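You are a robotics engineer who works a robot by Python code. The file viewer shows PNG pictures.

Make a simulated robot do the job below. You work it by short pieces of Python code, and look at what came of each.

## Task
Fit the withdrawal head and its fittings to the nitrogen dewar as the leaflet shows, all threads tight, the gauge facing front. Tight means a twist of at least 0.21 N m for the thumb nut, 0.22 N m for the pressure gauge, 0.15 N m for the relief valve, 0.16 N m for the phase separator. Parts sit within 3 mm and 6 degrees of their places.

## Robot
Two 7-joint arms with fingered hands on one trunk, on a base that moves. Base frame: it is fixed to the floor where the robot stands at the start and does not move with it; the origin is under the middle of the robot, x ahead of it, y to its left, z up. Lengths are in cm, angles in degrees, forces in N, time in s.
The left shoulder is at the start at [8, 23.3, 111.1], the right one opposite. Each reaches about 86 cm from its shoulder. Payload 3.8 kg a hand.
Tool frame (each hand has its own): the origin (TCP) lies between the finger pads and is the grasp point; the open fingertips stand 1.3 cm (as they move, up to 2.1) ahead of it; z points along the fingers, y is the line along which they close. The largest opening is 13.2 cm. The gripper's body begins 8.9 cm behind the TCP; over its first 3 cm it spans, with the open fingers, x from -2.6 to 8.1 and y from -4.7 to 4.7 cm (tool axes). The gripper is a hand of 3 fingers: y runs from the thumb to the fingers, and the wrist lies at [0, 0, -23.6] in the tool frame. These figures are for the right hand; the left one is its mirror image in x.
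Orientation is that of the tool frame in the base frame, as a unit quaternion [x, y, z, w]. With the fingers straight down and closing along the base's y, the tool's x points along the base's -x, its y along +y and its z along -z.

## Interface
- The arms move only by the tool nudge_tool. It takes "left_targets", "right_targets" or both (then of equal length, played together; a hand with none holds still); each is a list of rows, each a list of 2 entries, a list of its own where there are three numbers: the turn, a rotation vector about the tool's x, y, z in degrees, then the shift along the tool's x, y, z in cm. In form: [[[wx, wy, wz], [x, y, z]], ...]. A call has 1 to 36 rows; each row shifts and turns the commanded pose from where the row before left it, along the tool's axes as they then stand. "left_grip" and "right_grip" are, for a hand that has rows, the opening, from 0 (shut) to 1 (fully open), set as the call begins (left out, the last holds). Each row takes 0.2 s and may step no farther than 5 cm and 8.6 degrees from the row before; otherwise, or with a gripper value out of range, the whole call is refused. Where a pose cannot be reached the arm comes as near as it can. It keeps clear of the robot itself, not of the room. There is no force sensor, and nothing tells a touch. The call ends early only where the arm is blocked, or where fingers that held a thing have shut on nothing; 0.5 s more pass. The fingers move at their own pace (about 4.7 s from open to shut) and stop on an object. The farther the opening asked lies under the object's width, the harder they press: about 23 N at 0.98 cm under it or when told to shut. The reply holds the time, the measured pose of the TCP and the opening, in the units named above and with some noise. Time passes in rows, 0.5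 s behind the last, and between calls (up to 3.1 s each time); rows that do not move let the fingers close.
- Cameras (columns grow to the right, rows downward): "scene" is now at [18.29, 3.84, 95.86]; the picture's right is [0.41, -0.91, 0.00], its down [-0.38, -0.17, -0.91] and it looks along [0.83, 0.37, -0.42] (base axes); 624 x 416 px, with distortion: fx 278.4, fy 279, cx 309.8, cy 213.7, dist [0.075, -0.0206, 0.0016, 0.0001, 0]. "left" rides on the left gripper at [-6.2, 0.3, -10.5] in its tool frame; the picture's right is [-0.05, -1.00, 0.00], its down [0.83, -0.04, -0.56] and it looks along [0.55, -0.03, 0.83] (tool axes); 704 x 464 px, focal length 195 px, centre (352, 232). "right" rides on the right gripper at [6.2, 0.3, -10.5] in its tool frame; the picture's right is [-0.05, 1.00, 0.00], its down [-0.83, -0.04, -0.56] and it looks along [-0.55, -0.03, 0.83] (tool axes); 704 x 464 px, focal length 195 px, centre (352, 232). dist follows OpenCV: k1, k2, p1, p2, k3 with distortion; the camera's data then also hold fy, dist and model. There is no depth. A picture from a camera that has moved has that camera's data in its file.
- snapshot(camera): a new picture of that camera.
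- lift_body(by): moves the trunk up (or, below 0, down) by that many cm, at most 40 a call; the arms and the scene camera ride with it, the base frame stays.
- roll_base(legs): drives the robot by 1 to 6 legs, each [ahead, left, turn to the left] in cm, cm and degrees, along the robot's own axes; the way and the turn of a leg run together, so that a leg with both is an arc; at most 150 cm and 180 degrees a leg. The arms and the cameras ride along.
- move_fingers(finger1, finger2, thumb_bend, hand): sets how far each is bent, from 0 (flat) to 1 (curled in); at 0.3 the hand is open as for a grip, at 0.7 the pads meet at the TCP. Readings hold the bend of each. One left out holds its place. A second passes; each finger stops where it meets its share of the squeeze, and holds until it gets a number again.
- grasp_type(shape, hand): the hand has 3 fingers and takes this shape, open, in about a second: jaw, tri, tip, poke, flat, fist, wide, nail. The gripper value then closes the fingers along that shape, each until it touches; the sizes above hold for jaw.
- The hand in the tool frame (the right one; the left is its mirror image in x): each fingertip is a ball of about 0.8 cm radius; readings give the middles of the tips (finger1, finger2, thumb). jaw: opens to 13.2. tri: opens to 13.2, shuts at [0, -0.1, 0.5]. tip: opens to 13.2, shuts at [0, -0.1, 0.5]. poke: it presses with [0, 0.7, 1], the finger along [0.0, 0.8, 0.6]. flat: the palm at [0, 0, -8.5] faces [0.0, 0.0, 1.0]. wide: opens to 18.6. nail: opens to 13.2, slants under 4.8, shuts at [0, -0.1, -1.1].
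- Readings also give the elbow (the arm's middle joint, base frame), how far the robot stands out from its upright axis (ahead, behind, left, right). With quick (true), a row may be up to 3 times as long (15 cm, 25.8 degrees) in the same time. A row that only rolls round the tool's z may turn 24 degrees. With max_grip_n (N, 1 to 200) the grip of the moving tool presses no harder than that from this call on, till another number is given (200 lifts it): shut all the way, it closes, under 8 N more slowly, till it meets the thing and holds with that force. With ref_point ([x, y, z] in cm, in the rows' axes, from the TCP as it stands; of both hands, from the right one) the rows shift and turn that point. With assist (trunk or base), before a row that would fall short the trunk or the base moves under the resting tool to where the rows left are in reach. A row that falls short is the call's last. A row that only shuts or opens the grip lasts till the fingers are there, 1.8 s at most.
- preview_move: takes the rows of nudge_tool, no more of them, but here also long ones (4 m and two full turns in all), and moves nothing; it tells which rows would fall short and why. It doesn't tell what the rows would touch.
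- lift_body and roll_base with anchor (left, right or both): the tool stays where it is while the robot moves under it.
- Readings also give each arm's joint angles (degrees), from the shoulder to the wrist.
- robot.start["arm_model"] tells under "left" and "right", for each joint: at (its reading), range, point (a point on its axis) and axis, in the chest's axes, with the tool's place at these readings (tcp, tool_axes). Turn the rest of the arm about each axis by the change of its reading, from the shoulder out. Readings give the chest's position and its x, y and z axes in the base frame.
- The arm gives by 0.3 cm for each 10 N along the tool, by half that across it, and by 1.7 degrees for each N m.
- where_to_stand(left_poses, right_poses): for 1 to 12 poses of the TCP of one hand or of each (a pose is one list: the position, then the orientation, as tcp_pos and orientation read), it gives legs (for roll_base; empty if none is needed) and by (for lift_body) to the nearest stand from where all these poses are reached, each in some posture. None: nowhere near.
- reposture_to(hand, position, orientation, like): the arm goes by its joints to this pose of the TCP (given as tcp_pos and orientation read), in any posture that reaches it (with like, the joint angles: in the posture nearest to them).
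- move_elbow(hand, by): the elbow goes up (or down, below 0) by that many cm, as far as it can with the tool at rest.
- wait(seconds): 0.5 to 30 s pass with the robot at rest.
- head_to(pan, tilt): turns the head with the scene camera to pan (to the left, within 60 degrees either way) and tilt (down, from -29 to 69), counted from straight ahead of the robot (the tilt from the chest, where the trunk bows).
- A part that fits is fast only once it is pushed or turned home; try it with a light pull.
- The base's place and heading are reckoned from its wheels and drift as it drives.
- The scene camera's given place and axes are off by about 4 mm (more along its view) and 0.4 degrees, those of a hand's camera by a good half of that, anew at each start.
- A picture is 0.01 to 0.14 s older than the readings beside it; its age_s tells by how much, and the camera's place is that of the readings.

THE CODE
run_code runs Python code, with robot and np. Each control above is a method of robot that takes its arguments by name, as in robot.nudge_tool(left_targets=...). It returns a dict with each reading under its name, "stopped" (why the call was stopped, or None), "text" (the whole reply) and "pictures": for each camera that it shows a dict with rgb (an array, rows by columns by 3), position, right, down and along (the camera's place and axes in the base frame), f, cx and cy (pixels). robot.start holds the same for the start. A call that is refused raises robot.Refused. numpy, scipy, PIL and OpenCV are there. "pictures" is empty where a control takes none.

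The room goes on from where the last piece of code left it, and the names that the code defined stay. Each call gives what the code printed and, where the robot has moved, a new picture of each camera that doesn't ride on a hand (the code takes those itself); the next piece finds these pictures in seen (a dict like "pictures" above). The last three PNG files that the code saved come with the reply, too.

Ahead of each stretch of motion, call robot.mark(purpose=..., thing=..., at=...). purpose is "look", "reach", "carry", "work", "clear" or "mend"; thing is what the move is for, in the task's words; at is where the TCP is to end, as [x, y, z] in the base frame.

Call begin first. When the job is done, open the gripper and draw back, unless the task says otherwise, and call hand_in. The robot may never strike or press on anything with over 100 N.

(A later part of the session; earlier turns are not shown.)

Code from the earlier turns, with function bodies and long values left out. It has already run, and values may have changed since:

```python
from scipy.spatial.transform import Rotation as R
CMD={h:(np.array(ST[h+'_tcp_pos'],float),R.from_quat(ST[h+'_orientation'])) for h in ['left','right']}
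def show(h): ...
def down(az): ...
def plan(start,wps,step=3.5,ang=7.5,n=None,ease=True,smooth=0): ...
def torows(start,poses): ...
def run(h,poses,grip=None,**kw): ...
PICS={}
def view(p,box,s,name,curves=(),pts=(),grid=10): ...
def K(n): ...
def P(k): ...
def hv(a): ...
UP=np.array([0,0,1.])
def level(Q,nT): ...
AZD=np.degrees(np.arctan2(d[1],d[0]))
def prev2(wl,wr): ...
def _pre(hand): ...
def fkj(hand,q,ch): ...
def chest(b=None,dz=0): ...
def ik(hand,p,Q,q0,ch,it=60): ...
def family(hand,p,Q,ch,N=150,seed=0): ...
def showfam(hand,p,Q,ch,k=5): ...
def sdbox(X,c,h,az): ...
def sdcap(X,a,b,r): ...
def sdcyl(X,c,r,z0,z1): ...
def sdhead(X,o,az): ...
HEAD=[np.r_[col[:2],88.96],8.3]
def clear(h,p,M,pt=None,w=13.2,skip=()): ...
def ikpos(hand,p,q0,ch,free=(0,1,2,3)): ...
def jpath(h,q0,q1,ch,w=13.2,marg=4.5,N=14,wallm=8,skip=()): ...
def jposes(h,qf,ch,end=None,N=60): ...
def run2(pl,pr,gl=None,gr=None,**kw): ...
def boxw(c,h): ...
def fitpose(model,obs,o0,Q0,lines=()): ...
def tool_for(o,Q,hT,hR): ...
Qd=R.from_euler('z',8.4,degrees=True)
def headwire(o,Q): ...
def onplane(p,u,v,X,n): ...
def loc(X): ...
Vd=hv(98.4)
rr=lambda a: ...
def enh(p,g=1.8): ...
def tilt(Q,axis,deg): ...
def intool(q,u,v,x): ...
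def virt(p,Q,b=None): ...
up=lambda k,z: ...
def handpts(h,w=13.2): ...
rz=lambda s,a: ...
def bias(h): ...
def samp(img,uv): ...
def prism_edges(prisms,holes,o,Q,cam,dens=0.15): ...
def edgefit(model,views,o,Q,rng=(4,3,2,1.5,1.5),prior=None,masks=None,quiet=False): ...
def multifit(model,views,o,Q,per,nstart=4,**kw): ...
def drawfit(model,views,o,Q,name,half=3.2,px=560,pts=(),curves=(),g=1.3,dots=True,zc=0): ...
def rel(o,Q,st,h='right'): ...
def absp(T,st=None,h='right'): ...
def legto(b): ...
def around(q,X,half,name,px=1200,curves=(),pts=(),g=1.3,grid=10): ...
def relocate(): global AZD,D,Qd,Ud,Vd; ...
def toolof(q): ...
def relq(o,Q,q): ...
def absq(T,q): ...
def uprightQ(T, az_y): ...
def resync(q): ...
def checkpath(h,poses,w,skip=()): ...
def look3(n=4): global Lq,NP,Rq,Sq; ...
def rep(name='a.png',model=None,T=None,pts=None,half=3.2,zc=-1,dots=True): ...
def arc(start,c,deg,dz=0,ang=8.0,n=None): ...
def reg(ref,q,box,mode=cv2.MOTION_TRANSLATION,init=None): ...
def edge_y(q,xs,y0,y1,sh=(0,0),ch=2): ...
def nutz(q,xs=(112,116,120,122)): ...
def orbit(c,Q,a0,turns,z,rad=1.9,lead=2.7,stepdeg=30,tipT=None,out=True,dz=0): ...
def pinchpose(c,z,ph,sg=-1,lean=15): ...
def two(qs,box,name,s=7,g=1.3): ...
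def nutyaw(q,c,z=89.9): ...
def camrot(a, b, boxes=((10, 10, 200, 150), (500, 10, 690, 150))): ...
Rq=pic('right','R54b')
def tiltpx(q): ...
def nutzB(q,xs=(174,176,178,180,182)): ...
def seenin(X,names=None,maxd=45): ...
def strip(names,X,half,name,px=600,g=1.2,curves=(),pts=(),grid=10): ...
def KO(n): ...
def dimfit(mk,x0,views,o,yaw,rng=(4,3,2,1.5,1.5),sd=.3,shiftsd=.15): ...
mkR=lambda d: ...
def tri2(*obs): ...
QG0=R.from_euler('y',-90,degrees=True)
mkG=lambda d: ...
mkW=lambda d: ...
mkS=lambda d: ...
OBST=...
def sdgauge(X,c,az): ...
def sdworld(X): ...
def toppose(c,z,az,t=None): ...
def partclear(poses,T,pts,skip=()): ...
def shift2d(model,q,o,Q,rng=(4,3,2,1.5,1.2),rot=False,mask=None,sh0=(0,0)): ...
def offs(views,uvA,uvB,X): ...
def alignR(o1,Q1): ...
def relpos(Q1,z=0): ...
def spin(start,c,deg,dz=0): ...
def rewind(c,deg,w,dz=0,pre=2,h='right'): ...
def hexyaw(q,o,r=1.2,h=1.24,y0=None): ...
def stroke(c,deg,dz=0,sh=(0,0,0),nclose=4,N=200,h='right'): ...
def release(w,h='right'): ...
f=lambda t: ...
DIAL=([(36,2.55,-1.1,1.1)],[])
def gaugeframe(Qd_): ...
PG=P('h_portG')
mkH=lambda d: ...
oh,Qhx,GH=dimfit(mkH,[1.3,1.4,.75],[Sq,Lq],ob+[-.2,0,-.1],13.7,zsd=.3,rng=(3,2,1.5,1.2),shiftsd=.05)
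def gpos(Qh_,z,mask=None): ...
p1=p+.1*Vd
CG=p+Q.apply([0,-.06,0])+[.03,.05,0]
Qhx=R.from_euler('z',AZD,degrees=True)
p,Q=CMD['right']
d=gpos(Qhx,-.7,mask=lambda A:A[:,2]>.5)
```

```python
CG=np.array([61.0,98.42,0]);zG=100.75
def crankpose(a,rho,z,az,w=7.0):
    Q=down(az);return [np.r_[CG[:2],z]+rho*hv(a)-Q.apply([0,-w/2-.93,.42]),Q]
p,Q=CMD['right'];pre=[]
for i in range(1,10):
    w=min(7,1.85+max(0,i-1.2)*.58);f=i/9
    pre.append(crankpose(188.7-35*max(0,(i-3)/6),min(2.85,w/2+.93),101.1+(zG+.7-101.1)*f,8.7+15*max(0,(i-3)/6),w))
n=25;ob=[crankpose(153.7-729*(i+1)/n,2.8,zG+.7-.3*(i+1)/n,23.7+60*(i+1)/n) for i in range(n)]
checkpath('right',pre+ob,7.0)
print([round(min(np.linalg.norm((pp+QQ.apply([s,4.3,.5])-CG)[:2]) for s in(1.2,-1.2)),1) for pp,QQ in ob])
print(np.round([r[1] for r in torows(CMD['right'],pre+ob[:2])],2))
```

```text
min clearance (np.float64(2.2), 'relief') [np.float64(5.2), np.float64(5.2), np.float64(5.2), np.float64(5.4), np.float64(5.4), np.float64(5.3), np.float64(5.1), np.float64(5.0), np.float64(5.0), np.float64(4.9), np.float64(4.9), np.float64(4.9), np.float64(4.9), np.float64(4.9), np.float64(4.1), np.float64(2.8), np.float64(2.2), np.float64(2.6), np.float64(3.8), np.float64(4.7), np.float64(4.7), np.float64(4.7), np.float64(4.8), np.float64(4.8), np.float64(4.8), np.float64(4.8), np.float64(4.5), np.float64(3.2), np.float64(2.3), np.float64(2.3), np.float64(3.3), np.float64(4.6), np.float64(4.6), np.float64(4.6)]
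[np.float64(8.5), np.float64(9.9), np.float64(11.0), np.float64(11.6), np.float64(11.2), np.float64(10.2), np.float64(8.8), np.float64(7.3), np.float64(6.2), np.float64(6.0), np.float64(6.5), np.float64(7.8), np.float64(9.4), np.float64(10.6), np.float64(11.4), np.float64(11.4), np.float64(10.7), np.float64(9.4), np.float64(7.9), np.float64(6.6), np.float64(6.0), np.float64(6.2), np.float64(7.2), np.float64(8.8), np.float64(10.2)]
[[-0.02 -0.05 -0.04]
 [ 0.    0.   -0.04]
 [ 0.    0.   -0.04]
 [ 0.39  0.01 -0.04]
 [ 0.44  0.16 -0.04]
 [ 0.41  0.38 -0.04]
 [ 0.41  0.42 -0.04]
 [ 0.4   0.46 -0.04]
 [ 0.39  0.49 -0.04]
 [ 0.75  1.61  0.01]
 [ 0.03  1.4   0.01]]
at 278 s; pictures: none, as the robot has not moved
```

```python
run('right',pre+ob[:13],grip=7/13.2,max_grip_n=12);show('right');look3()
def gfit(z,y0,views=None):
    c=PG+[0,0,z+5.35];views=views or [Sq,Lq,Rq]
    best=max((edgefit(DIAL,views,c,R.from_euler('z',y,degrees=True)*QG0,prior=np.array([.3,.3,.3,2,2,50]),rng=(4,3,2,1.5),quiet=True) for y in y0),key=lambda t:t[2])
    o,Qn,_=edgefit(DIAL,views,best[0],best[1],prior=np.array([.3,.3,.3,2,2,50]),rng=(3,2,1.5,1.5));n=Qn.apply(UP);y=np.degrees(np.arctan2(-n[1],-n[0]));print('gauge yaw',round(y,1),'rel. front',round(y-AZD,1));return o,Qn,y
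o,Qn,y=gfit(-.85,(-50,-30,-10,10,30,50))
d=gpos(R.from_euler('z',y,degrees=True),-.85,mask=lambda A:A[:,2]>.5)
drawfit(DIAL,[Sq,Lq,Rq],o,Qn,'a.png',px=630,half=6.5,g=1.3)
```

```text
t=283.5 right pos [ 61.55 104.11 101.71] y [ 0.574  0.819 -0.004] z [-0.003 -0.003 -1.   ] w 7.11 q [104.4, 13.6, -72.7, 44.8, 94.2, -93.9, 27.3] elb [54.75, 75.18, 123.31]
   tips [[1.21, 4.36, 0.48], [-1.2, 4.28, 0.53], [-0.09, -4.59, 0.37]] bend [0.49, 0.49, 0.48] err [-0.03  0.07 -0.  ] [-0.18  0.18  0.08]
pic 98 tool [ 61.68 104.18 101.61] err [ 0.1   0.14 -0.1 ] [-0.15  0.07 -0.03]
fit [ 60.61  98.22 100.64] axis tilt deg [-57.3  -0.2] yaw 119.2 inl 179 / 201 shift [ 0.9 -1.1  0.  -0.2] sd [0.03 0.02 0.01 1.53 0.31 0.33]
gauge yaw 0.2 rel. front -8.5
[(array([223.14, 202.51]), 117), (array([224.27, 135.85]), 109)] [[222.11, 195.3], [225.85, 142.46]]
offset [ 0.05  0.03 -0.88] U,V 0.06 0.02 res px [0.07 0.1  0.08 0.11]
at 284 s; pictures: scene, a.png
```

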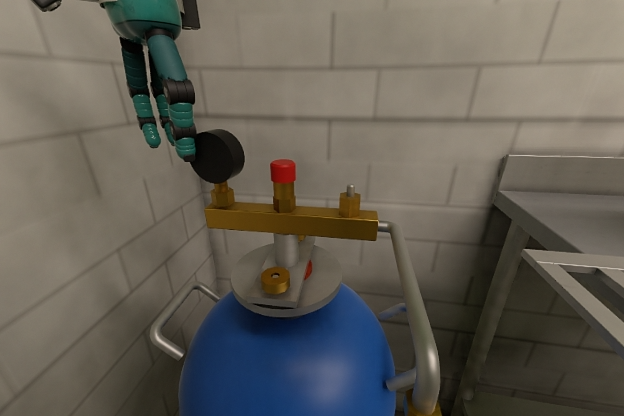

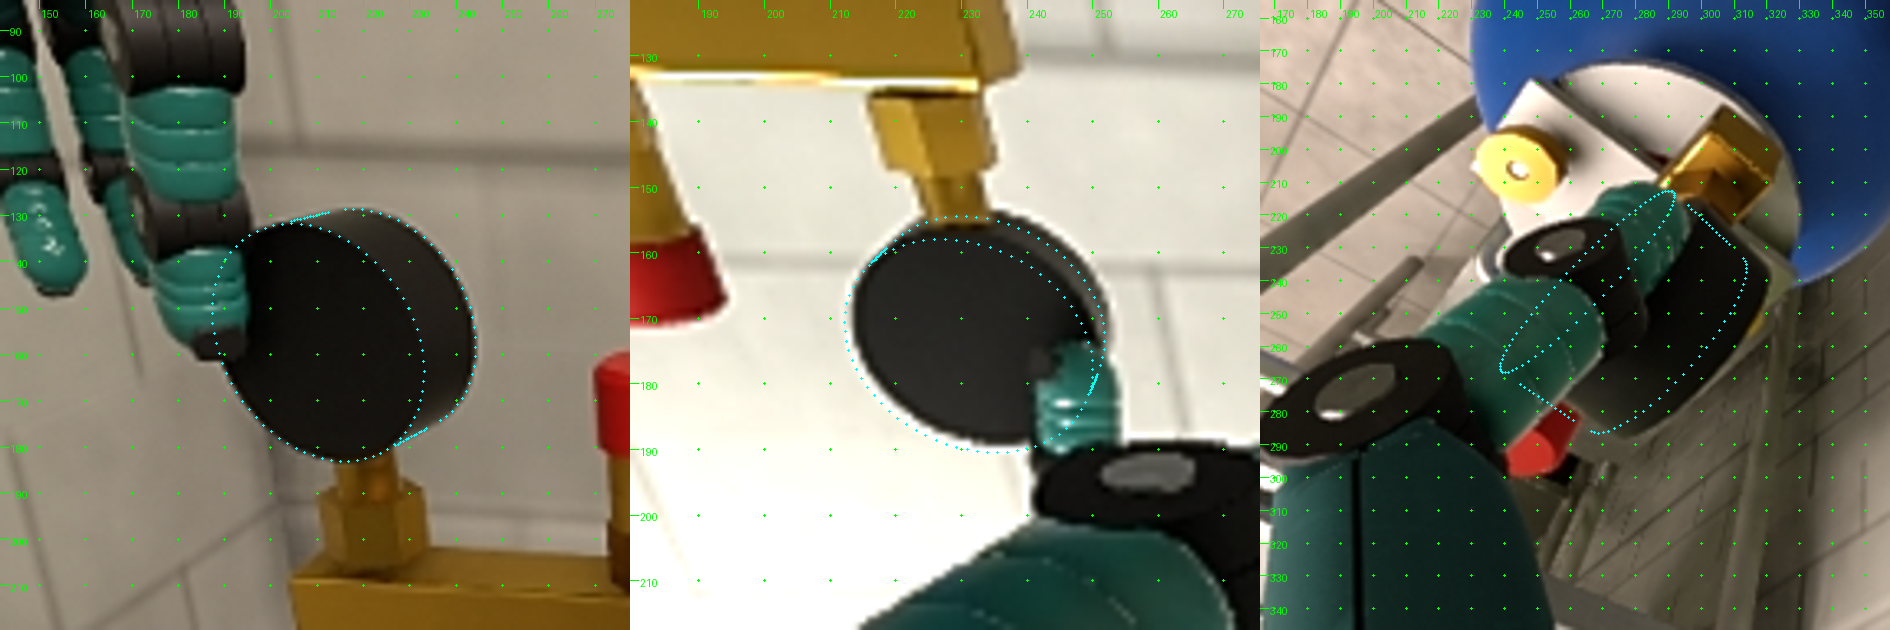

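```python
run('right',ob[13:]);show('right');look3(6)
o,Qn,y=gfit(-1.0,(-30,-10,10,30))
d=gpos(R.from_euler('z',y,degrees=True),-1.0,mask=lambda A:A[:,2]>.5)
two([K('S95'),K('S97'),K('S98'),Sq],(204,180,240,216),'a.png',s=13,g=1.6)
two([K('L95'),K('L97'),K('L98'),Lq],(208,126,244,162),'b.png',s=13,g=1.1)
for i in (95,96,97,98,99):
    s=K(f'S{i}');l=K(f'L{i}');print(i,round(edge_y(s,(214,215,216,217,218),176,188,ch=0)-reg(PICS['S92'],s,(200,211,260,235))[1],2),round(edge_y(l,(227,228,229,230,231),152,162,ch=0)-reg(PICS['L92'],l,(200,105,250,133))[1],2))
```

```text
t=287.2 right pos [ 59.35 104.44 101.41] y [ 0.112  0.994 -0.004] z [ 0.004 -0.004 -1.   ] w 6.78 q [104.2, 13.8, -72.5, 50.0, 93.9, -93.6, 3.4] elb [55.18, 74.85, 123.16]
   tips [[1.21, 4.36, 0.48], [-1.2, 4.28, 0.53], [-0.03, -4.23, 0.42]] bend [0.49, 0.49, 0.5] err [ 0.15 -0.   -0.16] [-0.24 -0.22 -0.12]
pic 99 tool [ 59.43 104.5  101.57] err [0.22 0.06 0.  ] [-0.13 -0.12 -0.07]
fit [ 60.6   98.22 100.47] axis tilt deg [-57.   -6.3] yaw -150.1 inl 177 / 210 shift [ 0.9 -1.1 -1.   0.7] sd [0.04 0.03 0.01 1.42 0.38 0.3 ]
gauge yaw 6.3 rel. front -2.4
[(array([223.63, 203.94]), 123), (array([223.76, 134.51]), 110)] [[222.23, 195.14], [225.65, 142.41]]
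offset [ 0.07  0.03 -1.07] U,V 0.07 0.02 res px [0.02 0.03 0.03 0.04]
95 178.04 160.59
96 181.45 157.02
97 181.18 157.21
98 183.07 155.74
99 184.44 154.69
at 287 s; pictures: scene, a.png, b.png
```

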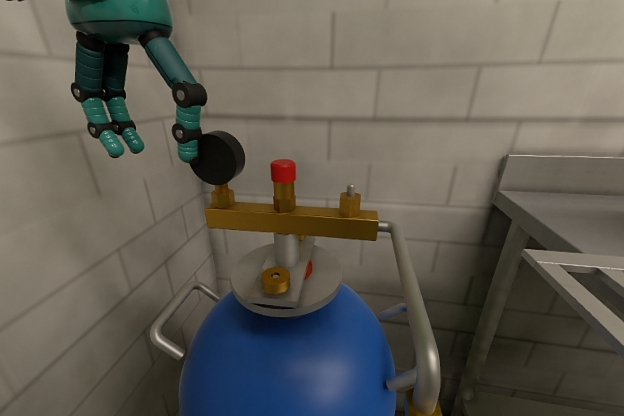

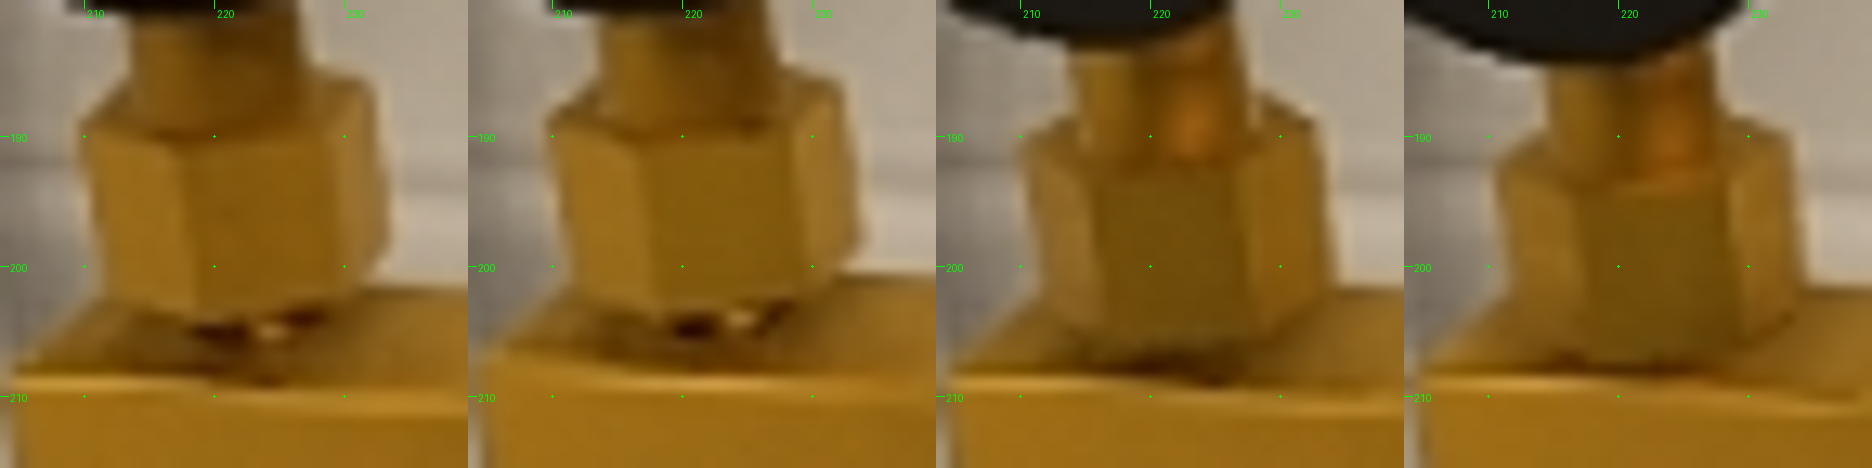

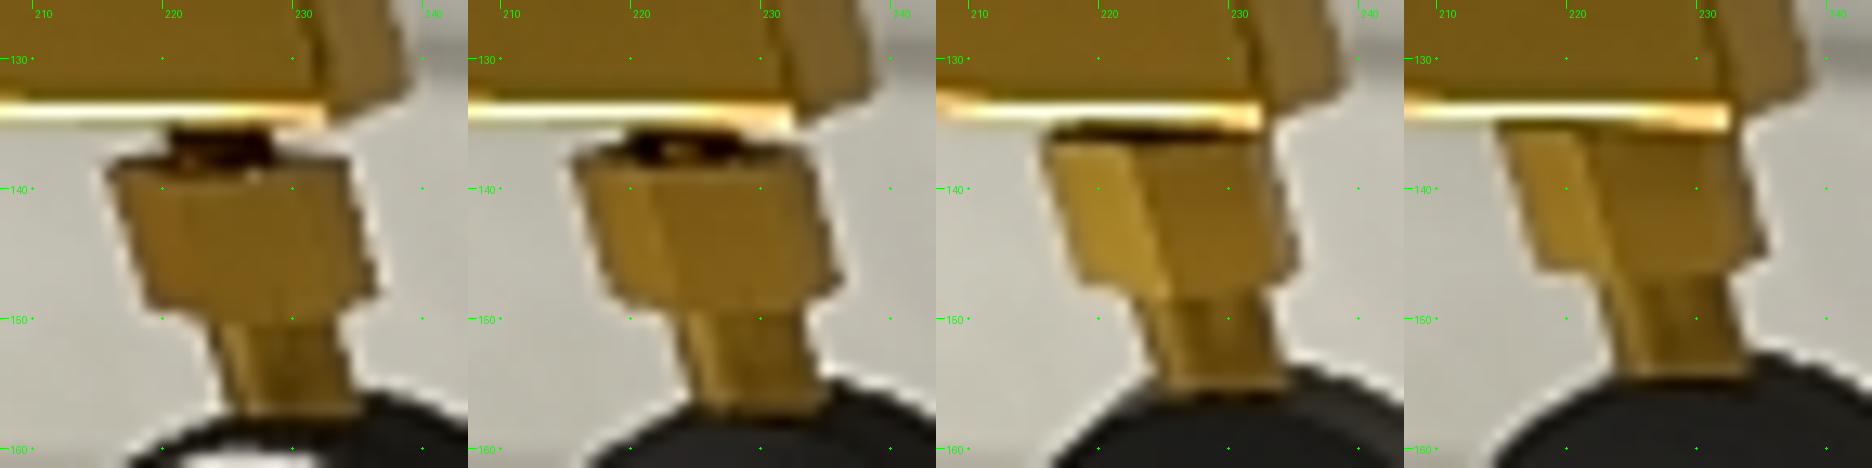

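```python
zG=100.42;p,Q=CMD['right']
pg,Qg=toppose(CG,zG+.1,186.3,np.array([0,-.06,.47]))
a0=crankpose(152,3.0,zG+2.2,88);a1=crankpose(152,3.0,zG+4.4,95)
wps=[tuple(a0),tuple(a1),(pg+[0,0,4.2],down(170)),(pg+[0,0,2.6],Qg),(pg,Qg)]
poses=plan(CMD['right'],wps,step=2,ang=20,smooth=0);checkpath('right',poses,6)
OBST['gauge']=lambda X:sdgauge(X,np.r_[CG[:2],zG],6.3)
print([clear('right',pp,QQ.as_matrix(),None,max(4.2,7-.55*i))[0].item() for i,(pp,QQ) in enumerate(poses)])
print([clear('right',pp,QQ.as_matrix(),None,7)[0].item() for i,(pp,QQ) in enumerate(poses)])
```

```text
min clearance (np.float64(4.7), 'ports') [np.float64(5.6), np.float64(7.3), np.float64(7.7), np.float64(6.6), np.float64(6.1), np.float64(6.2), np.float64(5.9), np.float64(5.0), np.float64(4.7)]
[0.3, 1.0, 1.2, 0.9, 0.9, 1.3, 0.9, 0.9, 0.9]
[0.3, 0.9, 1.0, 0.9, 1.3, 2.3, 2.3, 2.3, 2.3]
at 287 s; pictures: none, as the robot has not moved
```

```python
run('right',poses,grip=4.0/13.2);show('right');look3()
o,Qn,y=gfit(-1.07,(6,),[Rq,Sq,Lq]);print(relq(o,Qn,Rq)[0])
drawfit(DIAL,[Sq,Lq,Rq],o,Qn,'a.png',px=630,half=5,g=1.3)
```

```text
Traceback (most recent call last):
  File "code153", line 1, in <module>
    run('right',poses,grip=4.0/13.2);show('right');look3()
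    ~~~^^^^^^^^^^^^^^^^^^^^^^^^^^^^^
  File "code9", line 50, in run
    r=upd(robot.nudge_tool(**a,**kw))
          ~~~~~~~~~~~~~~~~^^^^^^^^^^
Refused: row 3 steps farther than a row can; nothing moved
at 287 s; pictures: scene
```

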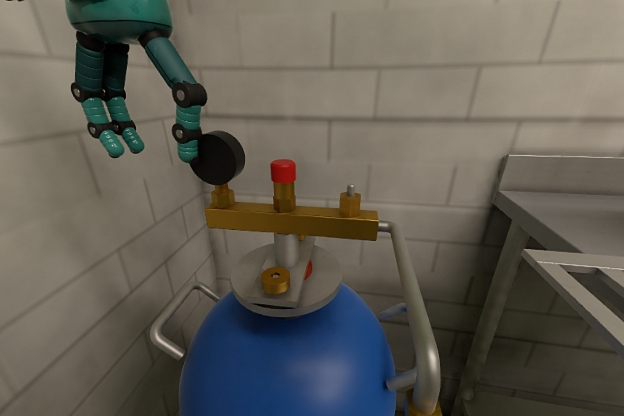

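```python
a0=crankpose(152,3.0,zG+2.2,96,6);a1=crankpose(152,3.0,zG+4.4,112,5)
wps=[tuple(a0),tuple(a1),(pg+[0,0,4.2],down(162)),(pg+[0,0,2.4],down(180)),(pg,Qg)]
poses=plan(CMD['right'],wps,step=2,ang=8.4,smooth=0)
print([clear('right',pp,QQ.as_matrix(),None,max(4.0,7-.55*i))[0].item() for i,(pp,QQ) in enumerate(poses)])
c=[clear('right',pp,QQ.as_matrix(),None,max(4.0,7-.55*(i+1)))[0].item() for i,(pp,QQ) in enumerate(poses)];print(c)
if min(c)>0:
    run('right',poses,grip=4.0/13.2);show('right');look3()
    o,Qn,y=gfit(-1.07,(6,),[Rq,Sq,Lq]);print(relq(o,Qn,Rq)[0])
    drawfit(DIAL,[Sq,Lq,Rq],o,Qn,'a.png',px=630,half=5,g=1.3)
```

```text
[0.2, 0.4, 0.7, 1.5, 1.0, 0.9, 0.9, 0.9, 1.0, 1.4, 1.0, 0.7, 0.8, 0.8]
[0.1, 0.4, 0.8, 1.6, 1.1, 1.0, 0.9, 0.9, 1.0, 1.4, 1.0, 0.7, 0.8, 0.8]
t=290.4 right pos [ 61.    98.52 100.82] y [-0.994 -0.107  0.001] z [-0.001 -0.001 -1.   ] w 3.91 q [98.6, 26.3, -69.8, 69.1, 92.0, -94.6, -93.5] elb [59.43, 68.91, 121.96]
   tips [[1.13, 2.74, 0.46], [-1.22, 2.81, 0.65], [-0.01, -2.84, 0.39]] bend [0.58, 0.58, 0.58] err [ 0.06  0.11 -0.17] [-0.09  0.08 -0.14]
pic 100 tool [ 60.88  98.34 100.76] err [-0.06 -0.07 -0.23] [-0.2   0.17 -0.13]
fit [ 60.96  98.36 100.42] axis tilt deg [-57.   -5.8] yaw -177.9 inl 231 / 278 shift [-0.4  0.3 -0.1 -0.4] sd [0.01 0.01 0.02 1.45 0.28 0.17]
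gauge yaw 5.9 rel. front -2.9
[-0.01  -0.081  0.337]
at 290 s; pictures: scene, a.png
```

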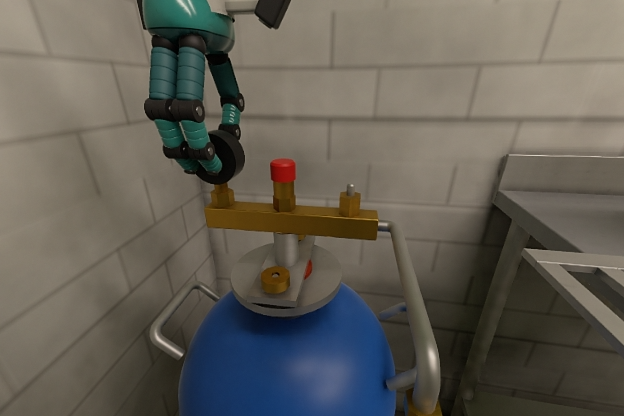

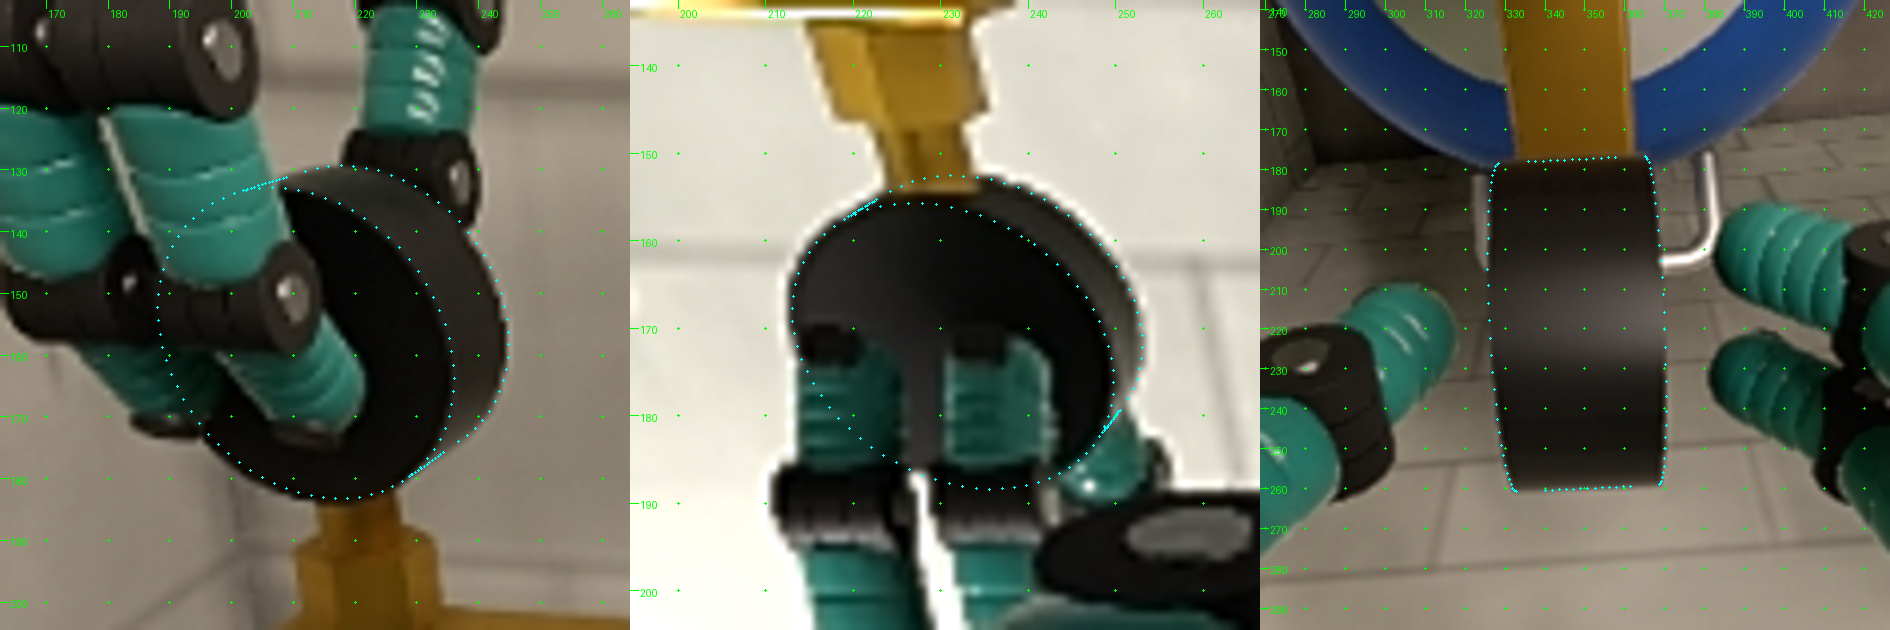

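```python
def gstate():
    look3();az=np.degrees(np.arctan2(*toolof(Rq)[1].apply([0,1,0])[[1,0]]));c=toolof(Rq)[0]-[0,0,.4]
    best=max((edgefit(DIAL,[Rq],c,R.from_euler('z',az+y,degrees=True)*QG0,prior=np.array([.3,.3,.3,1,1,50]),rng=(4,3,2,1.5,1.5),quiet=True) for y in (0,8,16)),key=lambda t:t[2])
    n=best[1].apply(UP);y=np.degrees(np.arctan2(-n[1],-n[0]));print('hand az',round(az,2),'gauge',round(y,2),'rel front',round(y-AZD,2),'lag in hand',round((y-az+90)%180-90,2),'inl',best[2]);return y,(y-az+90)%180-90,best
stroke(CG,-100,-.05,nclose=5)
y,lag,b=gstate()
if abs(lag)<2.5:
    run('right',spin(CMD['right'],CG,-60,-.03));show('right');y,lag,b=gstate()
d=gpos(R.from_euler('z',y,degrees=True),-1.15,mask=lambda A:A[:,2]>.5)
drawfit(DIAL,[Sq,Lq,Rq],b[0],b[1],'a.png',px=630,half=6.5,g=1.3)
```

```text
t=294.1 right pos [ 61.14  98.42 100.7 ] y [0.07  0.998 0.002] z [ 0.002  0.002 -1.   ] w 1.62 q [99.6, 26.9, -72.2, 69.4, 93.8, -92.7, 6.6] elb [59.36, 68.46, 122.61]
   tips [[1.24, 1.55, 0.5], [-1.24, 1.69, 0.56], [0.02, -1.69, 0.45]] bend [0.65, 0.65, 0.65] err [ 0.14 -0.06 -0.24] [ 0.11 -0.12 -0.31]
pic 101 tool [ 61.08  98.52 100.69] err [ 0.08  0.04 -0.25] [ 0.14  0.07 -0.36]
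hand az 85.94 gauge 86.21 rel front 77.5 lag in hand 0.27 inl 73
t=295.3 right pos [ 61.14  98.37 100.66] y [0.897 0.442 0.003] z [ 0.003  0.001 -1.   ] w 1.62 q [99.9, 27.1, -72.9, 69.7, 94.3, -92.3, 66.4] elb [59.33, 68.66, 122.75]
   tips [[1.2, 1.59, 0.47], [-1.24, 1.69, 0.56], [0.02, -1.69, 0.45]] bend [0.66, 0.65, 0.65] err [ 0.09 -0.08 -0.25] [ 0.04 -0.16 -0.06]
pic 102 tool [ 61.1   98.5  100.61] err [ 0.05  0.06 -0.3 ] [ 0.12 -0.22  0.03]
hand az 26.33 gauge 29.19 rel front 20.48 lag in hand 2.86 inl 75
[(array([223.35, 204.21]), 148), (array([223.74, 134.03]), 110)] [[221.97, 194.97], [225.7, 142.42]]
offset [ 0.07  0.04 -1.13] U,V 0.08 0.03 res px [0.05 0.09 0.07 0.09]
at 295 s; pictures: scene, a.png
```

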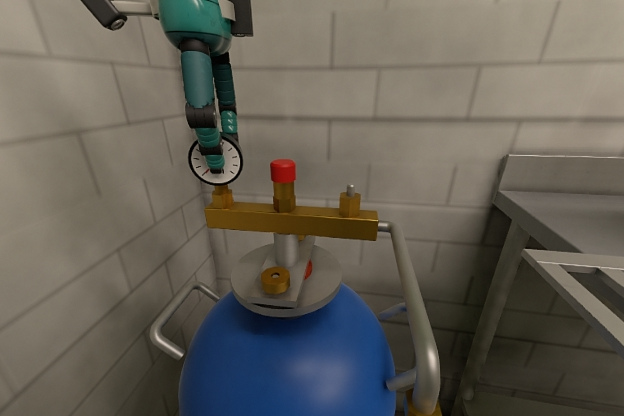

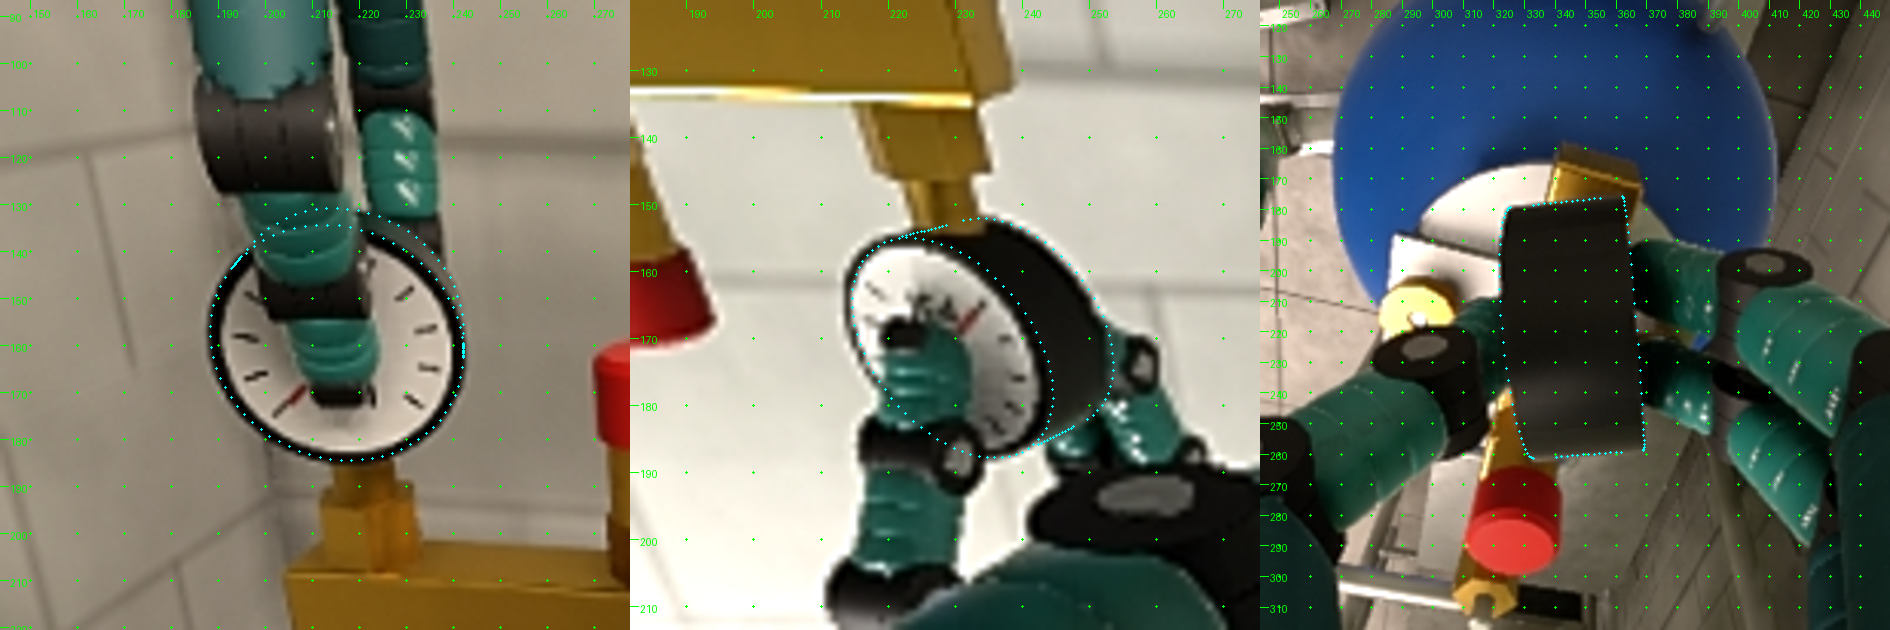

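```python
run('right',arc(CMD['right'],CG,-12,n=3));show('right');y,lag,b=gstate()
drawfit(DIAL,[Sq,Lq,Rq],b[0],b[1],'a.png',px=630,half=6.5,g=1.3)
```

```text
t=296.1 right pos [ 61.02  98.38 100.73] y [0.966 0.258 0.005] z [ 0.006 -0.002 -1.   ] w 1.62 q [100.0, 27.1, -72.8, 69.7, 94.1, -92.5, 77.9] elb [59.33, 68.66, 122.75]
   tips [[1.2, 1.59, 0.47], [-1.24, 1.69, 0.56], [0.02, -1.69, 0.45]] bend [0.66, 0.65, 0.65] err [-0.04 -0.05 -0.18] [-0.12 -0.34  0.65]
pic 103 tool [ 61.11  98.55 100.64] err [ 0.05  0.11 -0.27] [-0.03 -0.4   0.69]
hand az 14.99 gauge 20.19 rel front 11.47 lag in hand 5.2 inl 87
at 296 s; pictures: scene, a.png
```

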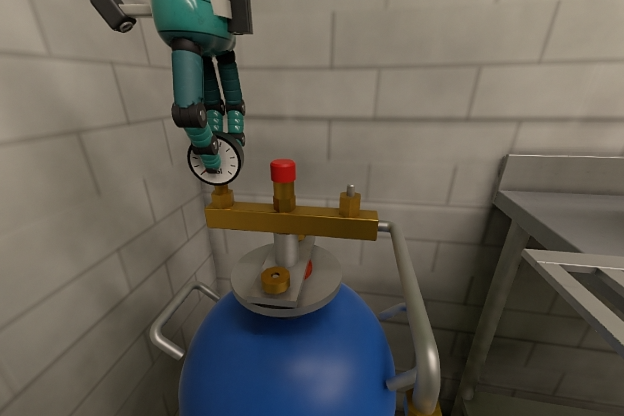

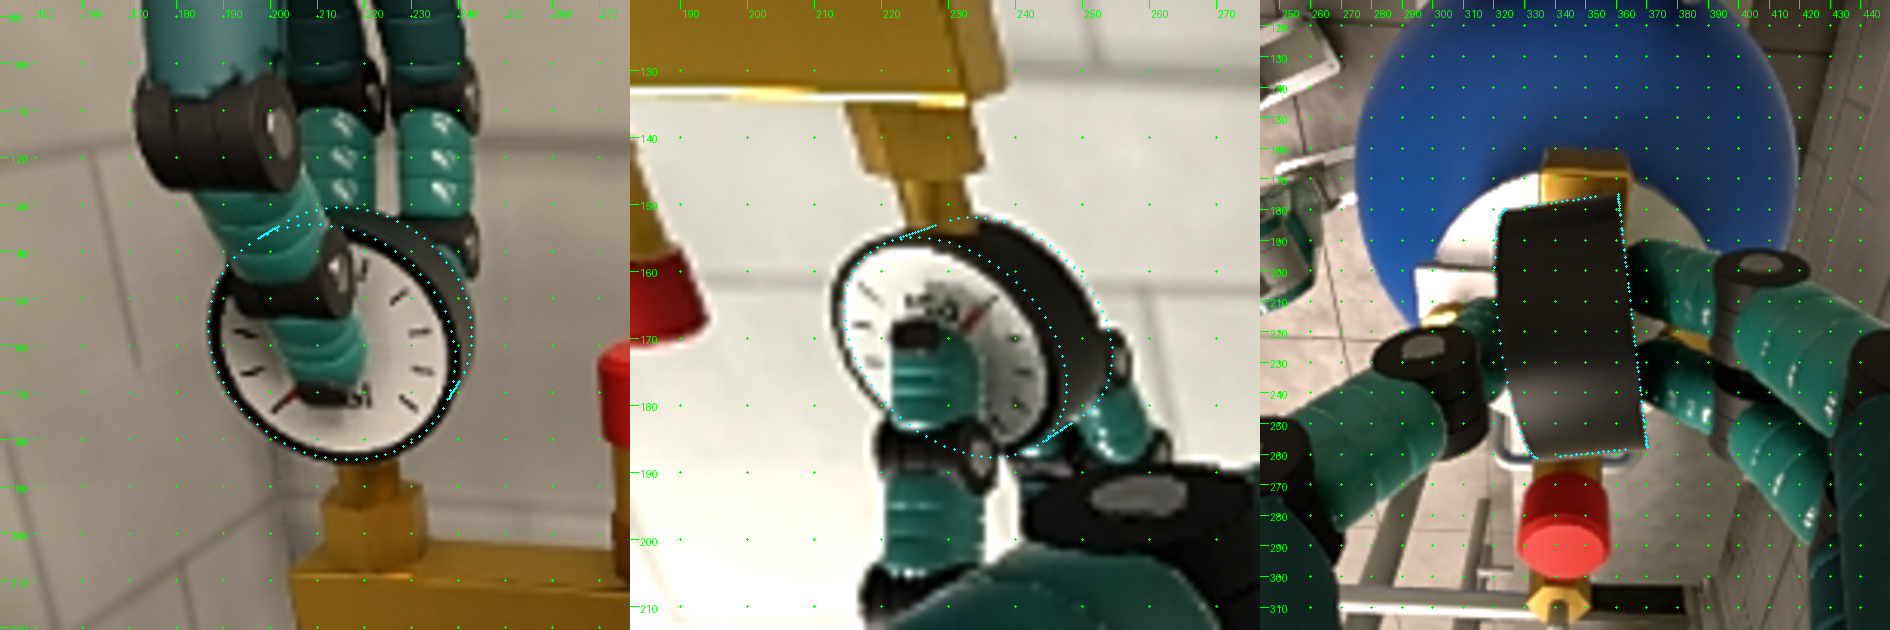

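```python
run('right',arc(CMD['right'],CG,-12,n=3));show('right');y,lag,b=gstate()
drawfit(DIAL,[Sq,Lq,Rq],b[0],b[1],'a.png',px=630,half=6.5,g=1.3)
view(enh(Rq,1.4),(270,140,430,340),5.5,'b.png',curves=headwire(HEAD[0],Qd)[1:2])
```

```text
t=297.3 right pos [ 61.18  98.41 100.56] y [0.999 0.054 0.004] z [ 0.004 -0.004 -1.   ] w 1.62 q [99.9, 27.0, -72.6, 69.3, 94.1, -92.8, 89.4] elb [59.56, 69.17, 122.71]
   tips [[1.16, 1.31, 0.5], [-1.18, 1.71, 0.65], [0.04, -1.78, 0.29]] bend [0.67, 0.64, 0.65] err [ 0.12 -0.01 -0.35] [-0.24 -0.25  0.78]
pic 104 tool [ 61.21  98.52 100.72] err [ 0.15  0.1  -0.19] [-0.13 -0.26  0.86]
hand az 3.16 gauge 10.23 rel front 1.51 lag in hand 7.07 inl 69
at 297 s; pictures: scene, a.png, b.png
```

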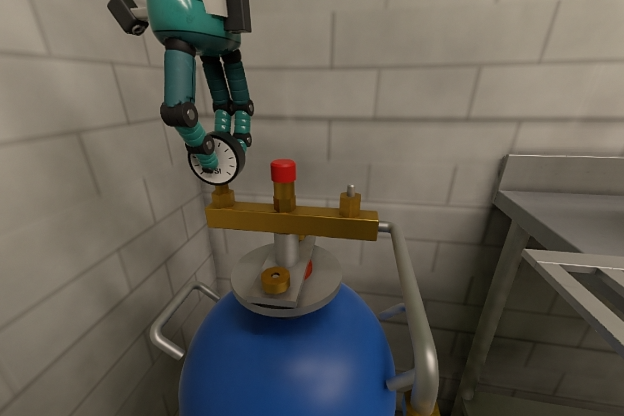

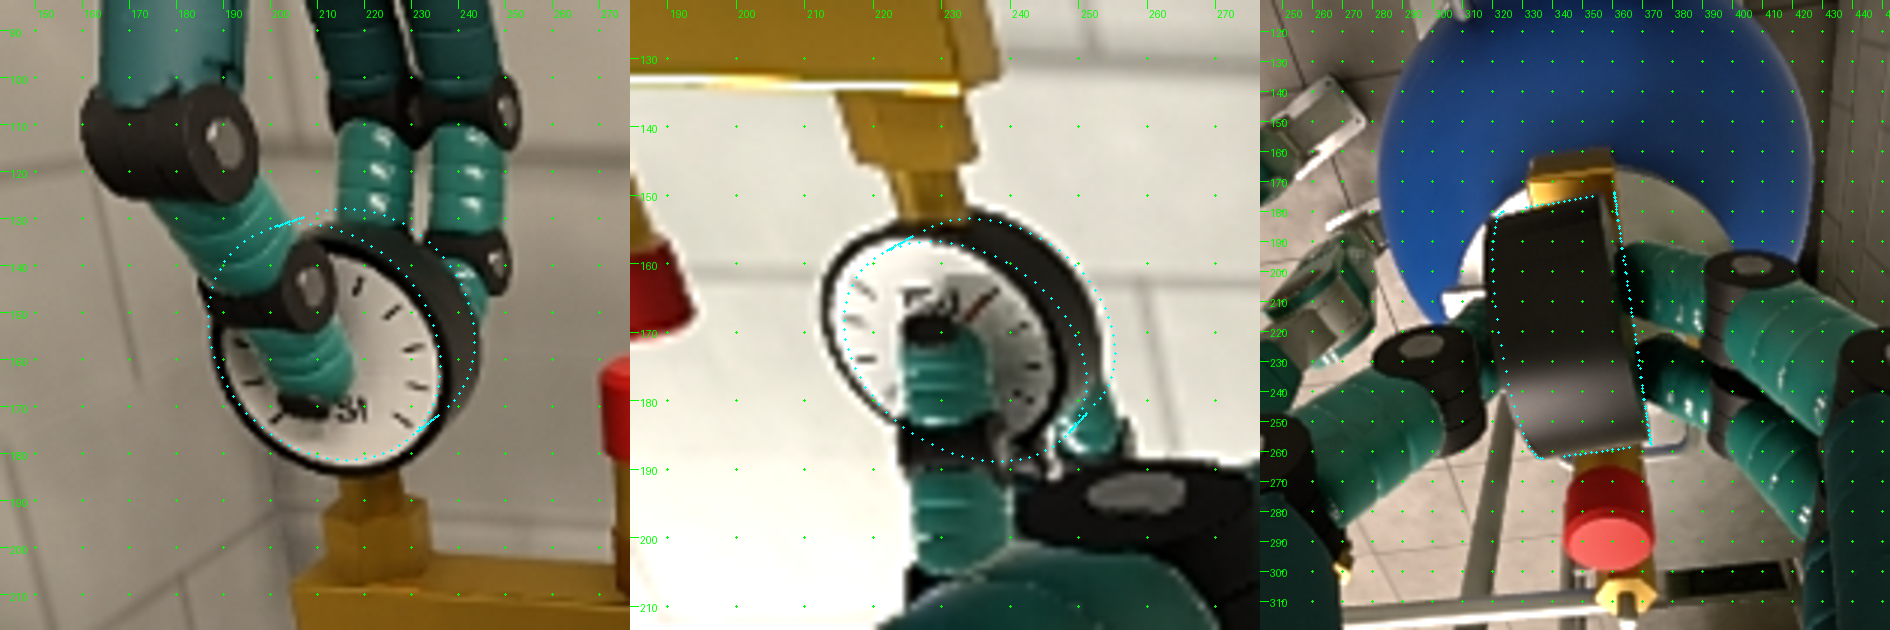

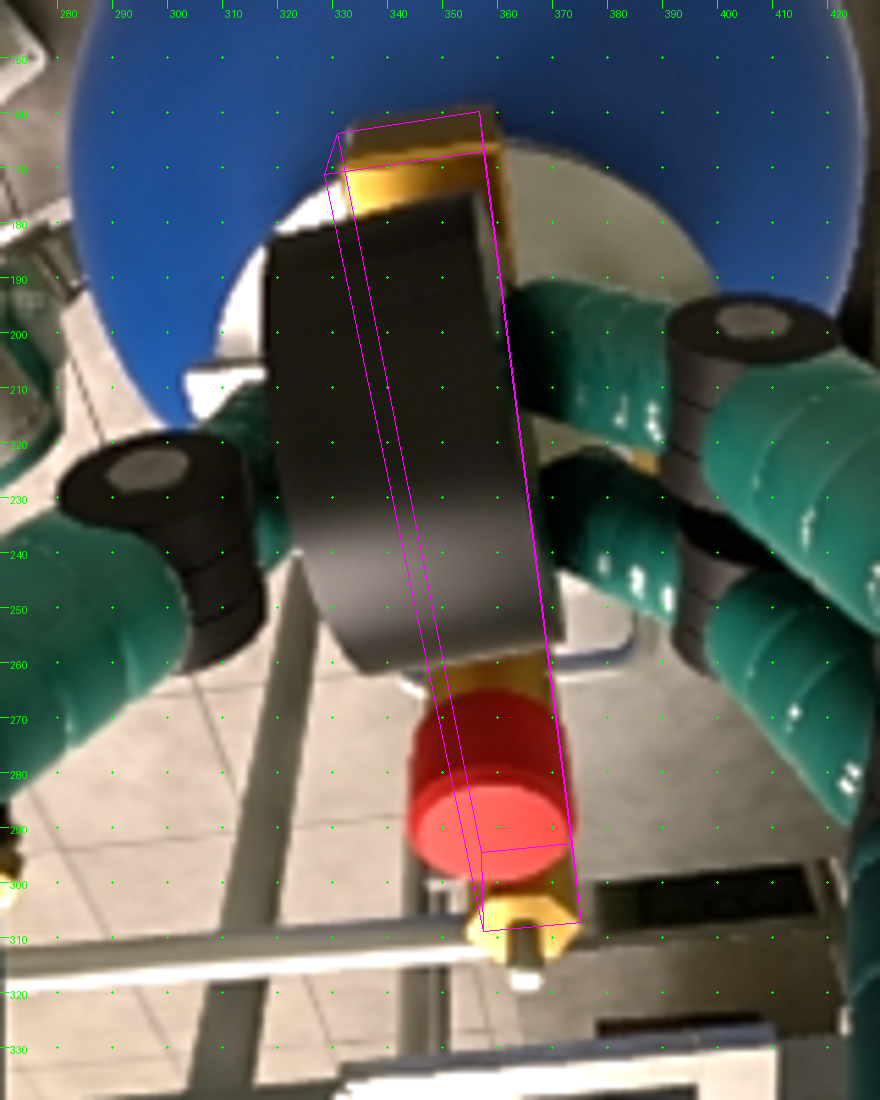

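```python
look3(10)
qq=dict(Rq);qq['f64']=np.clip(Rq['f64'],0,70)*3.5
o,Qn,y=gfit(-1.15,(8,11,14),[qq]);o2,Qn2,y2=gfit(-1.15,(8,11,14),[Sq,Lq])
drawfit(DIAL,[Rq],o,Qn,'a.png',px=1000,half=3.6,g=3.5)
```

```text
pic 105 tool [ 61.21  98.52 100.72] err [ 0.15  0.1  -0.19] [-0.13 -0.26  0.86]
fit [ 60.99  98.45 100.25] axis tilt deg [-55.8 -12.8] yaw -12.6 inl 66 / 85 shift [] sd [0.01 0.01 0.02 1.9  0.52 0.18]
gauge yaw 12.9 rel. front 4.2
fit [ 61.09  98.45 100.41] axis tilt deg [-57.   -5.8] yaw 70.6 inl 109 / 176 shift [-0.1  0. ] sd [0.05 0.03 0.02 1.35 0.7  0.52]
gauge yaw 5.8 rel. front -2.9
at 297 s; pictures: a.png
```

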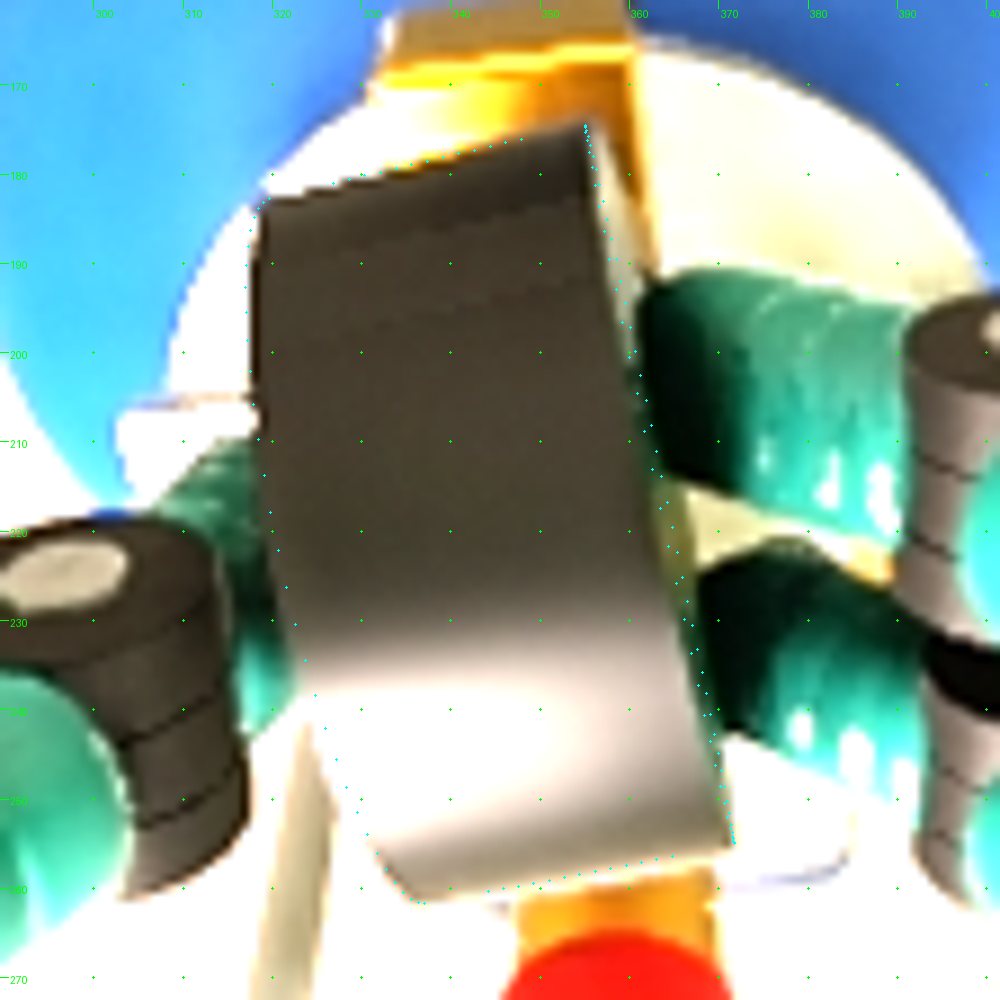

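```python
run('right',arc(CMD['right'],CG,-8,n=2));show('right');look3(8)
def gyaw(y0):
    qq=dict(Rq);qq['f64']=np.clip(Rq['f64'],0,70)*3.5;return gfit(-1.15,y0,[qq])
o,Qn,y=gyaw((5,8,11,14))
drawfit(DIAL,[Rq],o,Qn,'a.png',px=1000,half=4.6,g=2.5,curves=headwire(HEAD[0],Qd)[1:2]);print(tiltpx(Sq))
```

```text
t=298.2 right pos [ 61.17  98.41 100.6 ] y [ 0.997 -0.078  0.009] z [ 0.008 -0.006 -1.   ] w 1.61 q [100.7, 27.1, -74.0, 69.2, 95.1, -92.0, 97.0] elb [59.38, 68.37, 123.48]
   tips [[1.19, 1.29, 0.4], [-1.31, 1.9, 0.71], [0.04, -1.78, 0.29]] bend [0.67, 0.63, 0.65] err [ 0.11 -0.   -0.31] [-0.35 -0.47  1.24]
pic 106 tool [ 61.34  98.4  100.68] err [ 0.28 -0.02 -0.23] [-0.29 -0.41  1.09]
fit [ 60.77  98.29 100.22] axis tilt deg [-56.9  -5.6] yaw -4.9 inl 45 / 76 shift [] sd [0.01 0.04 0.05 2.02 0.33 0.23]
gauge yaw 5.6 rel. front -3.1
[-5.   1.6]
at 298 s; pictures: scene, a.png
```

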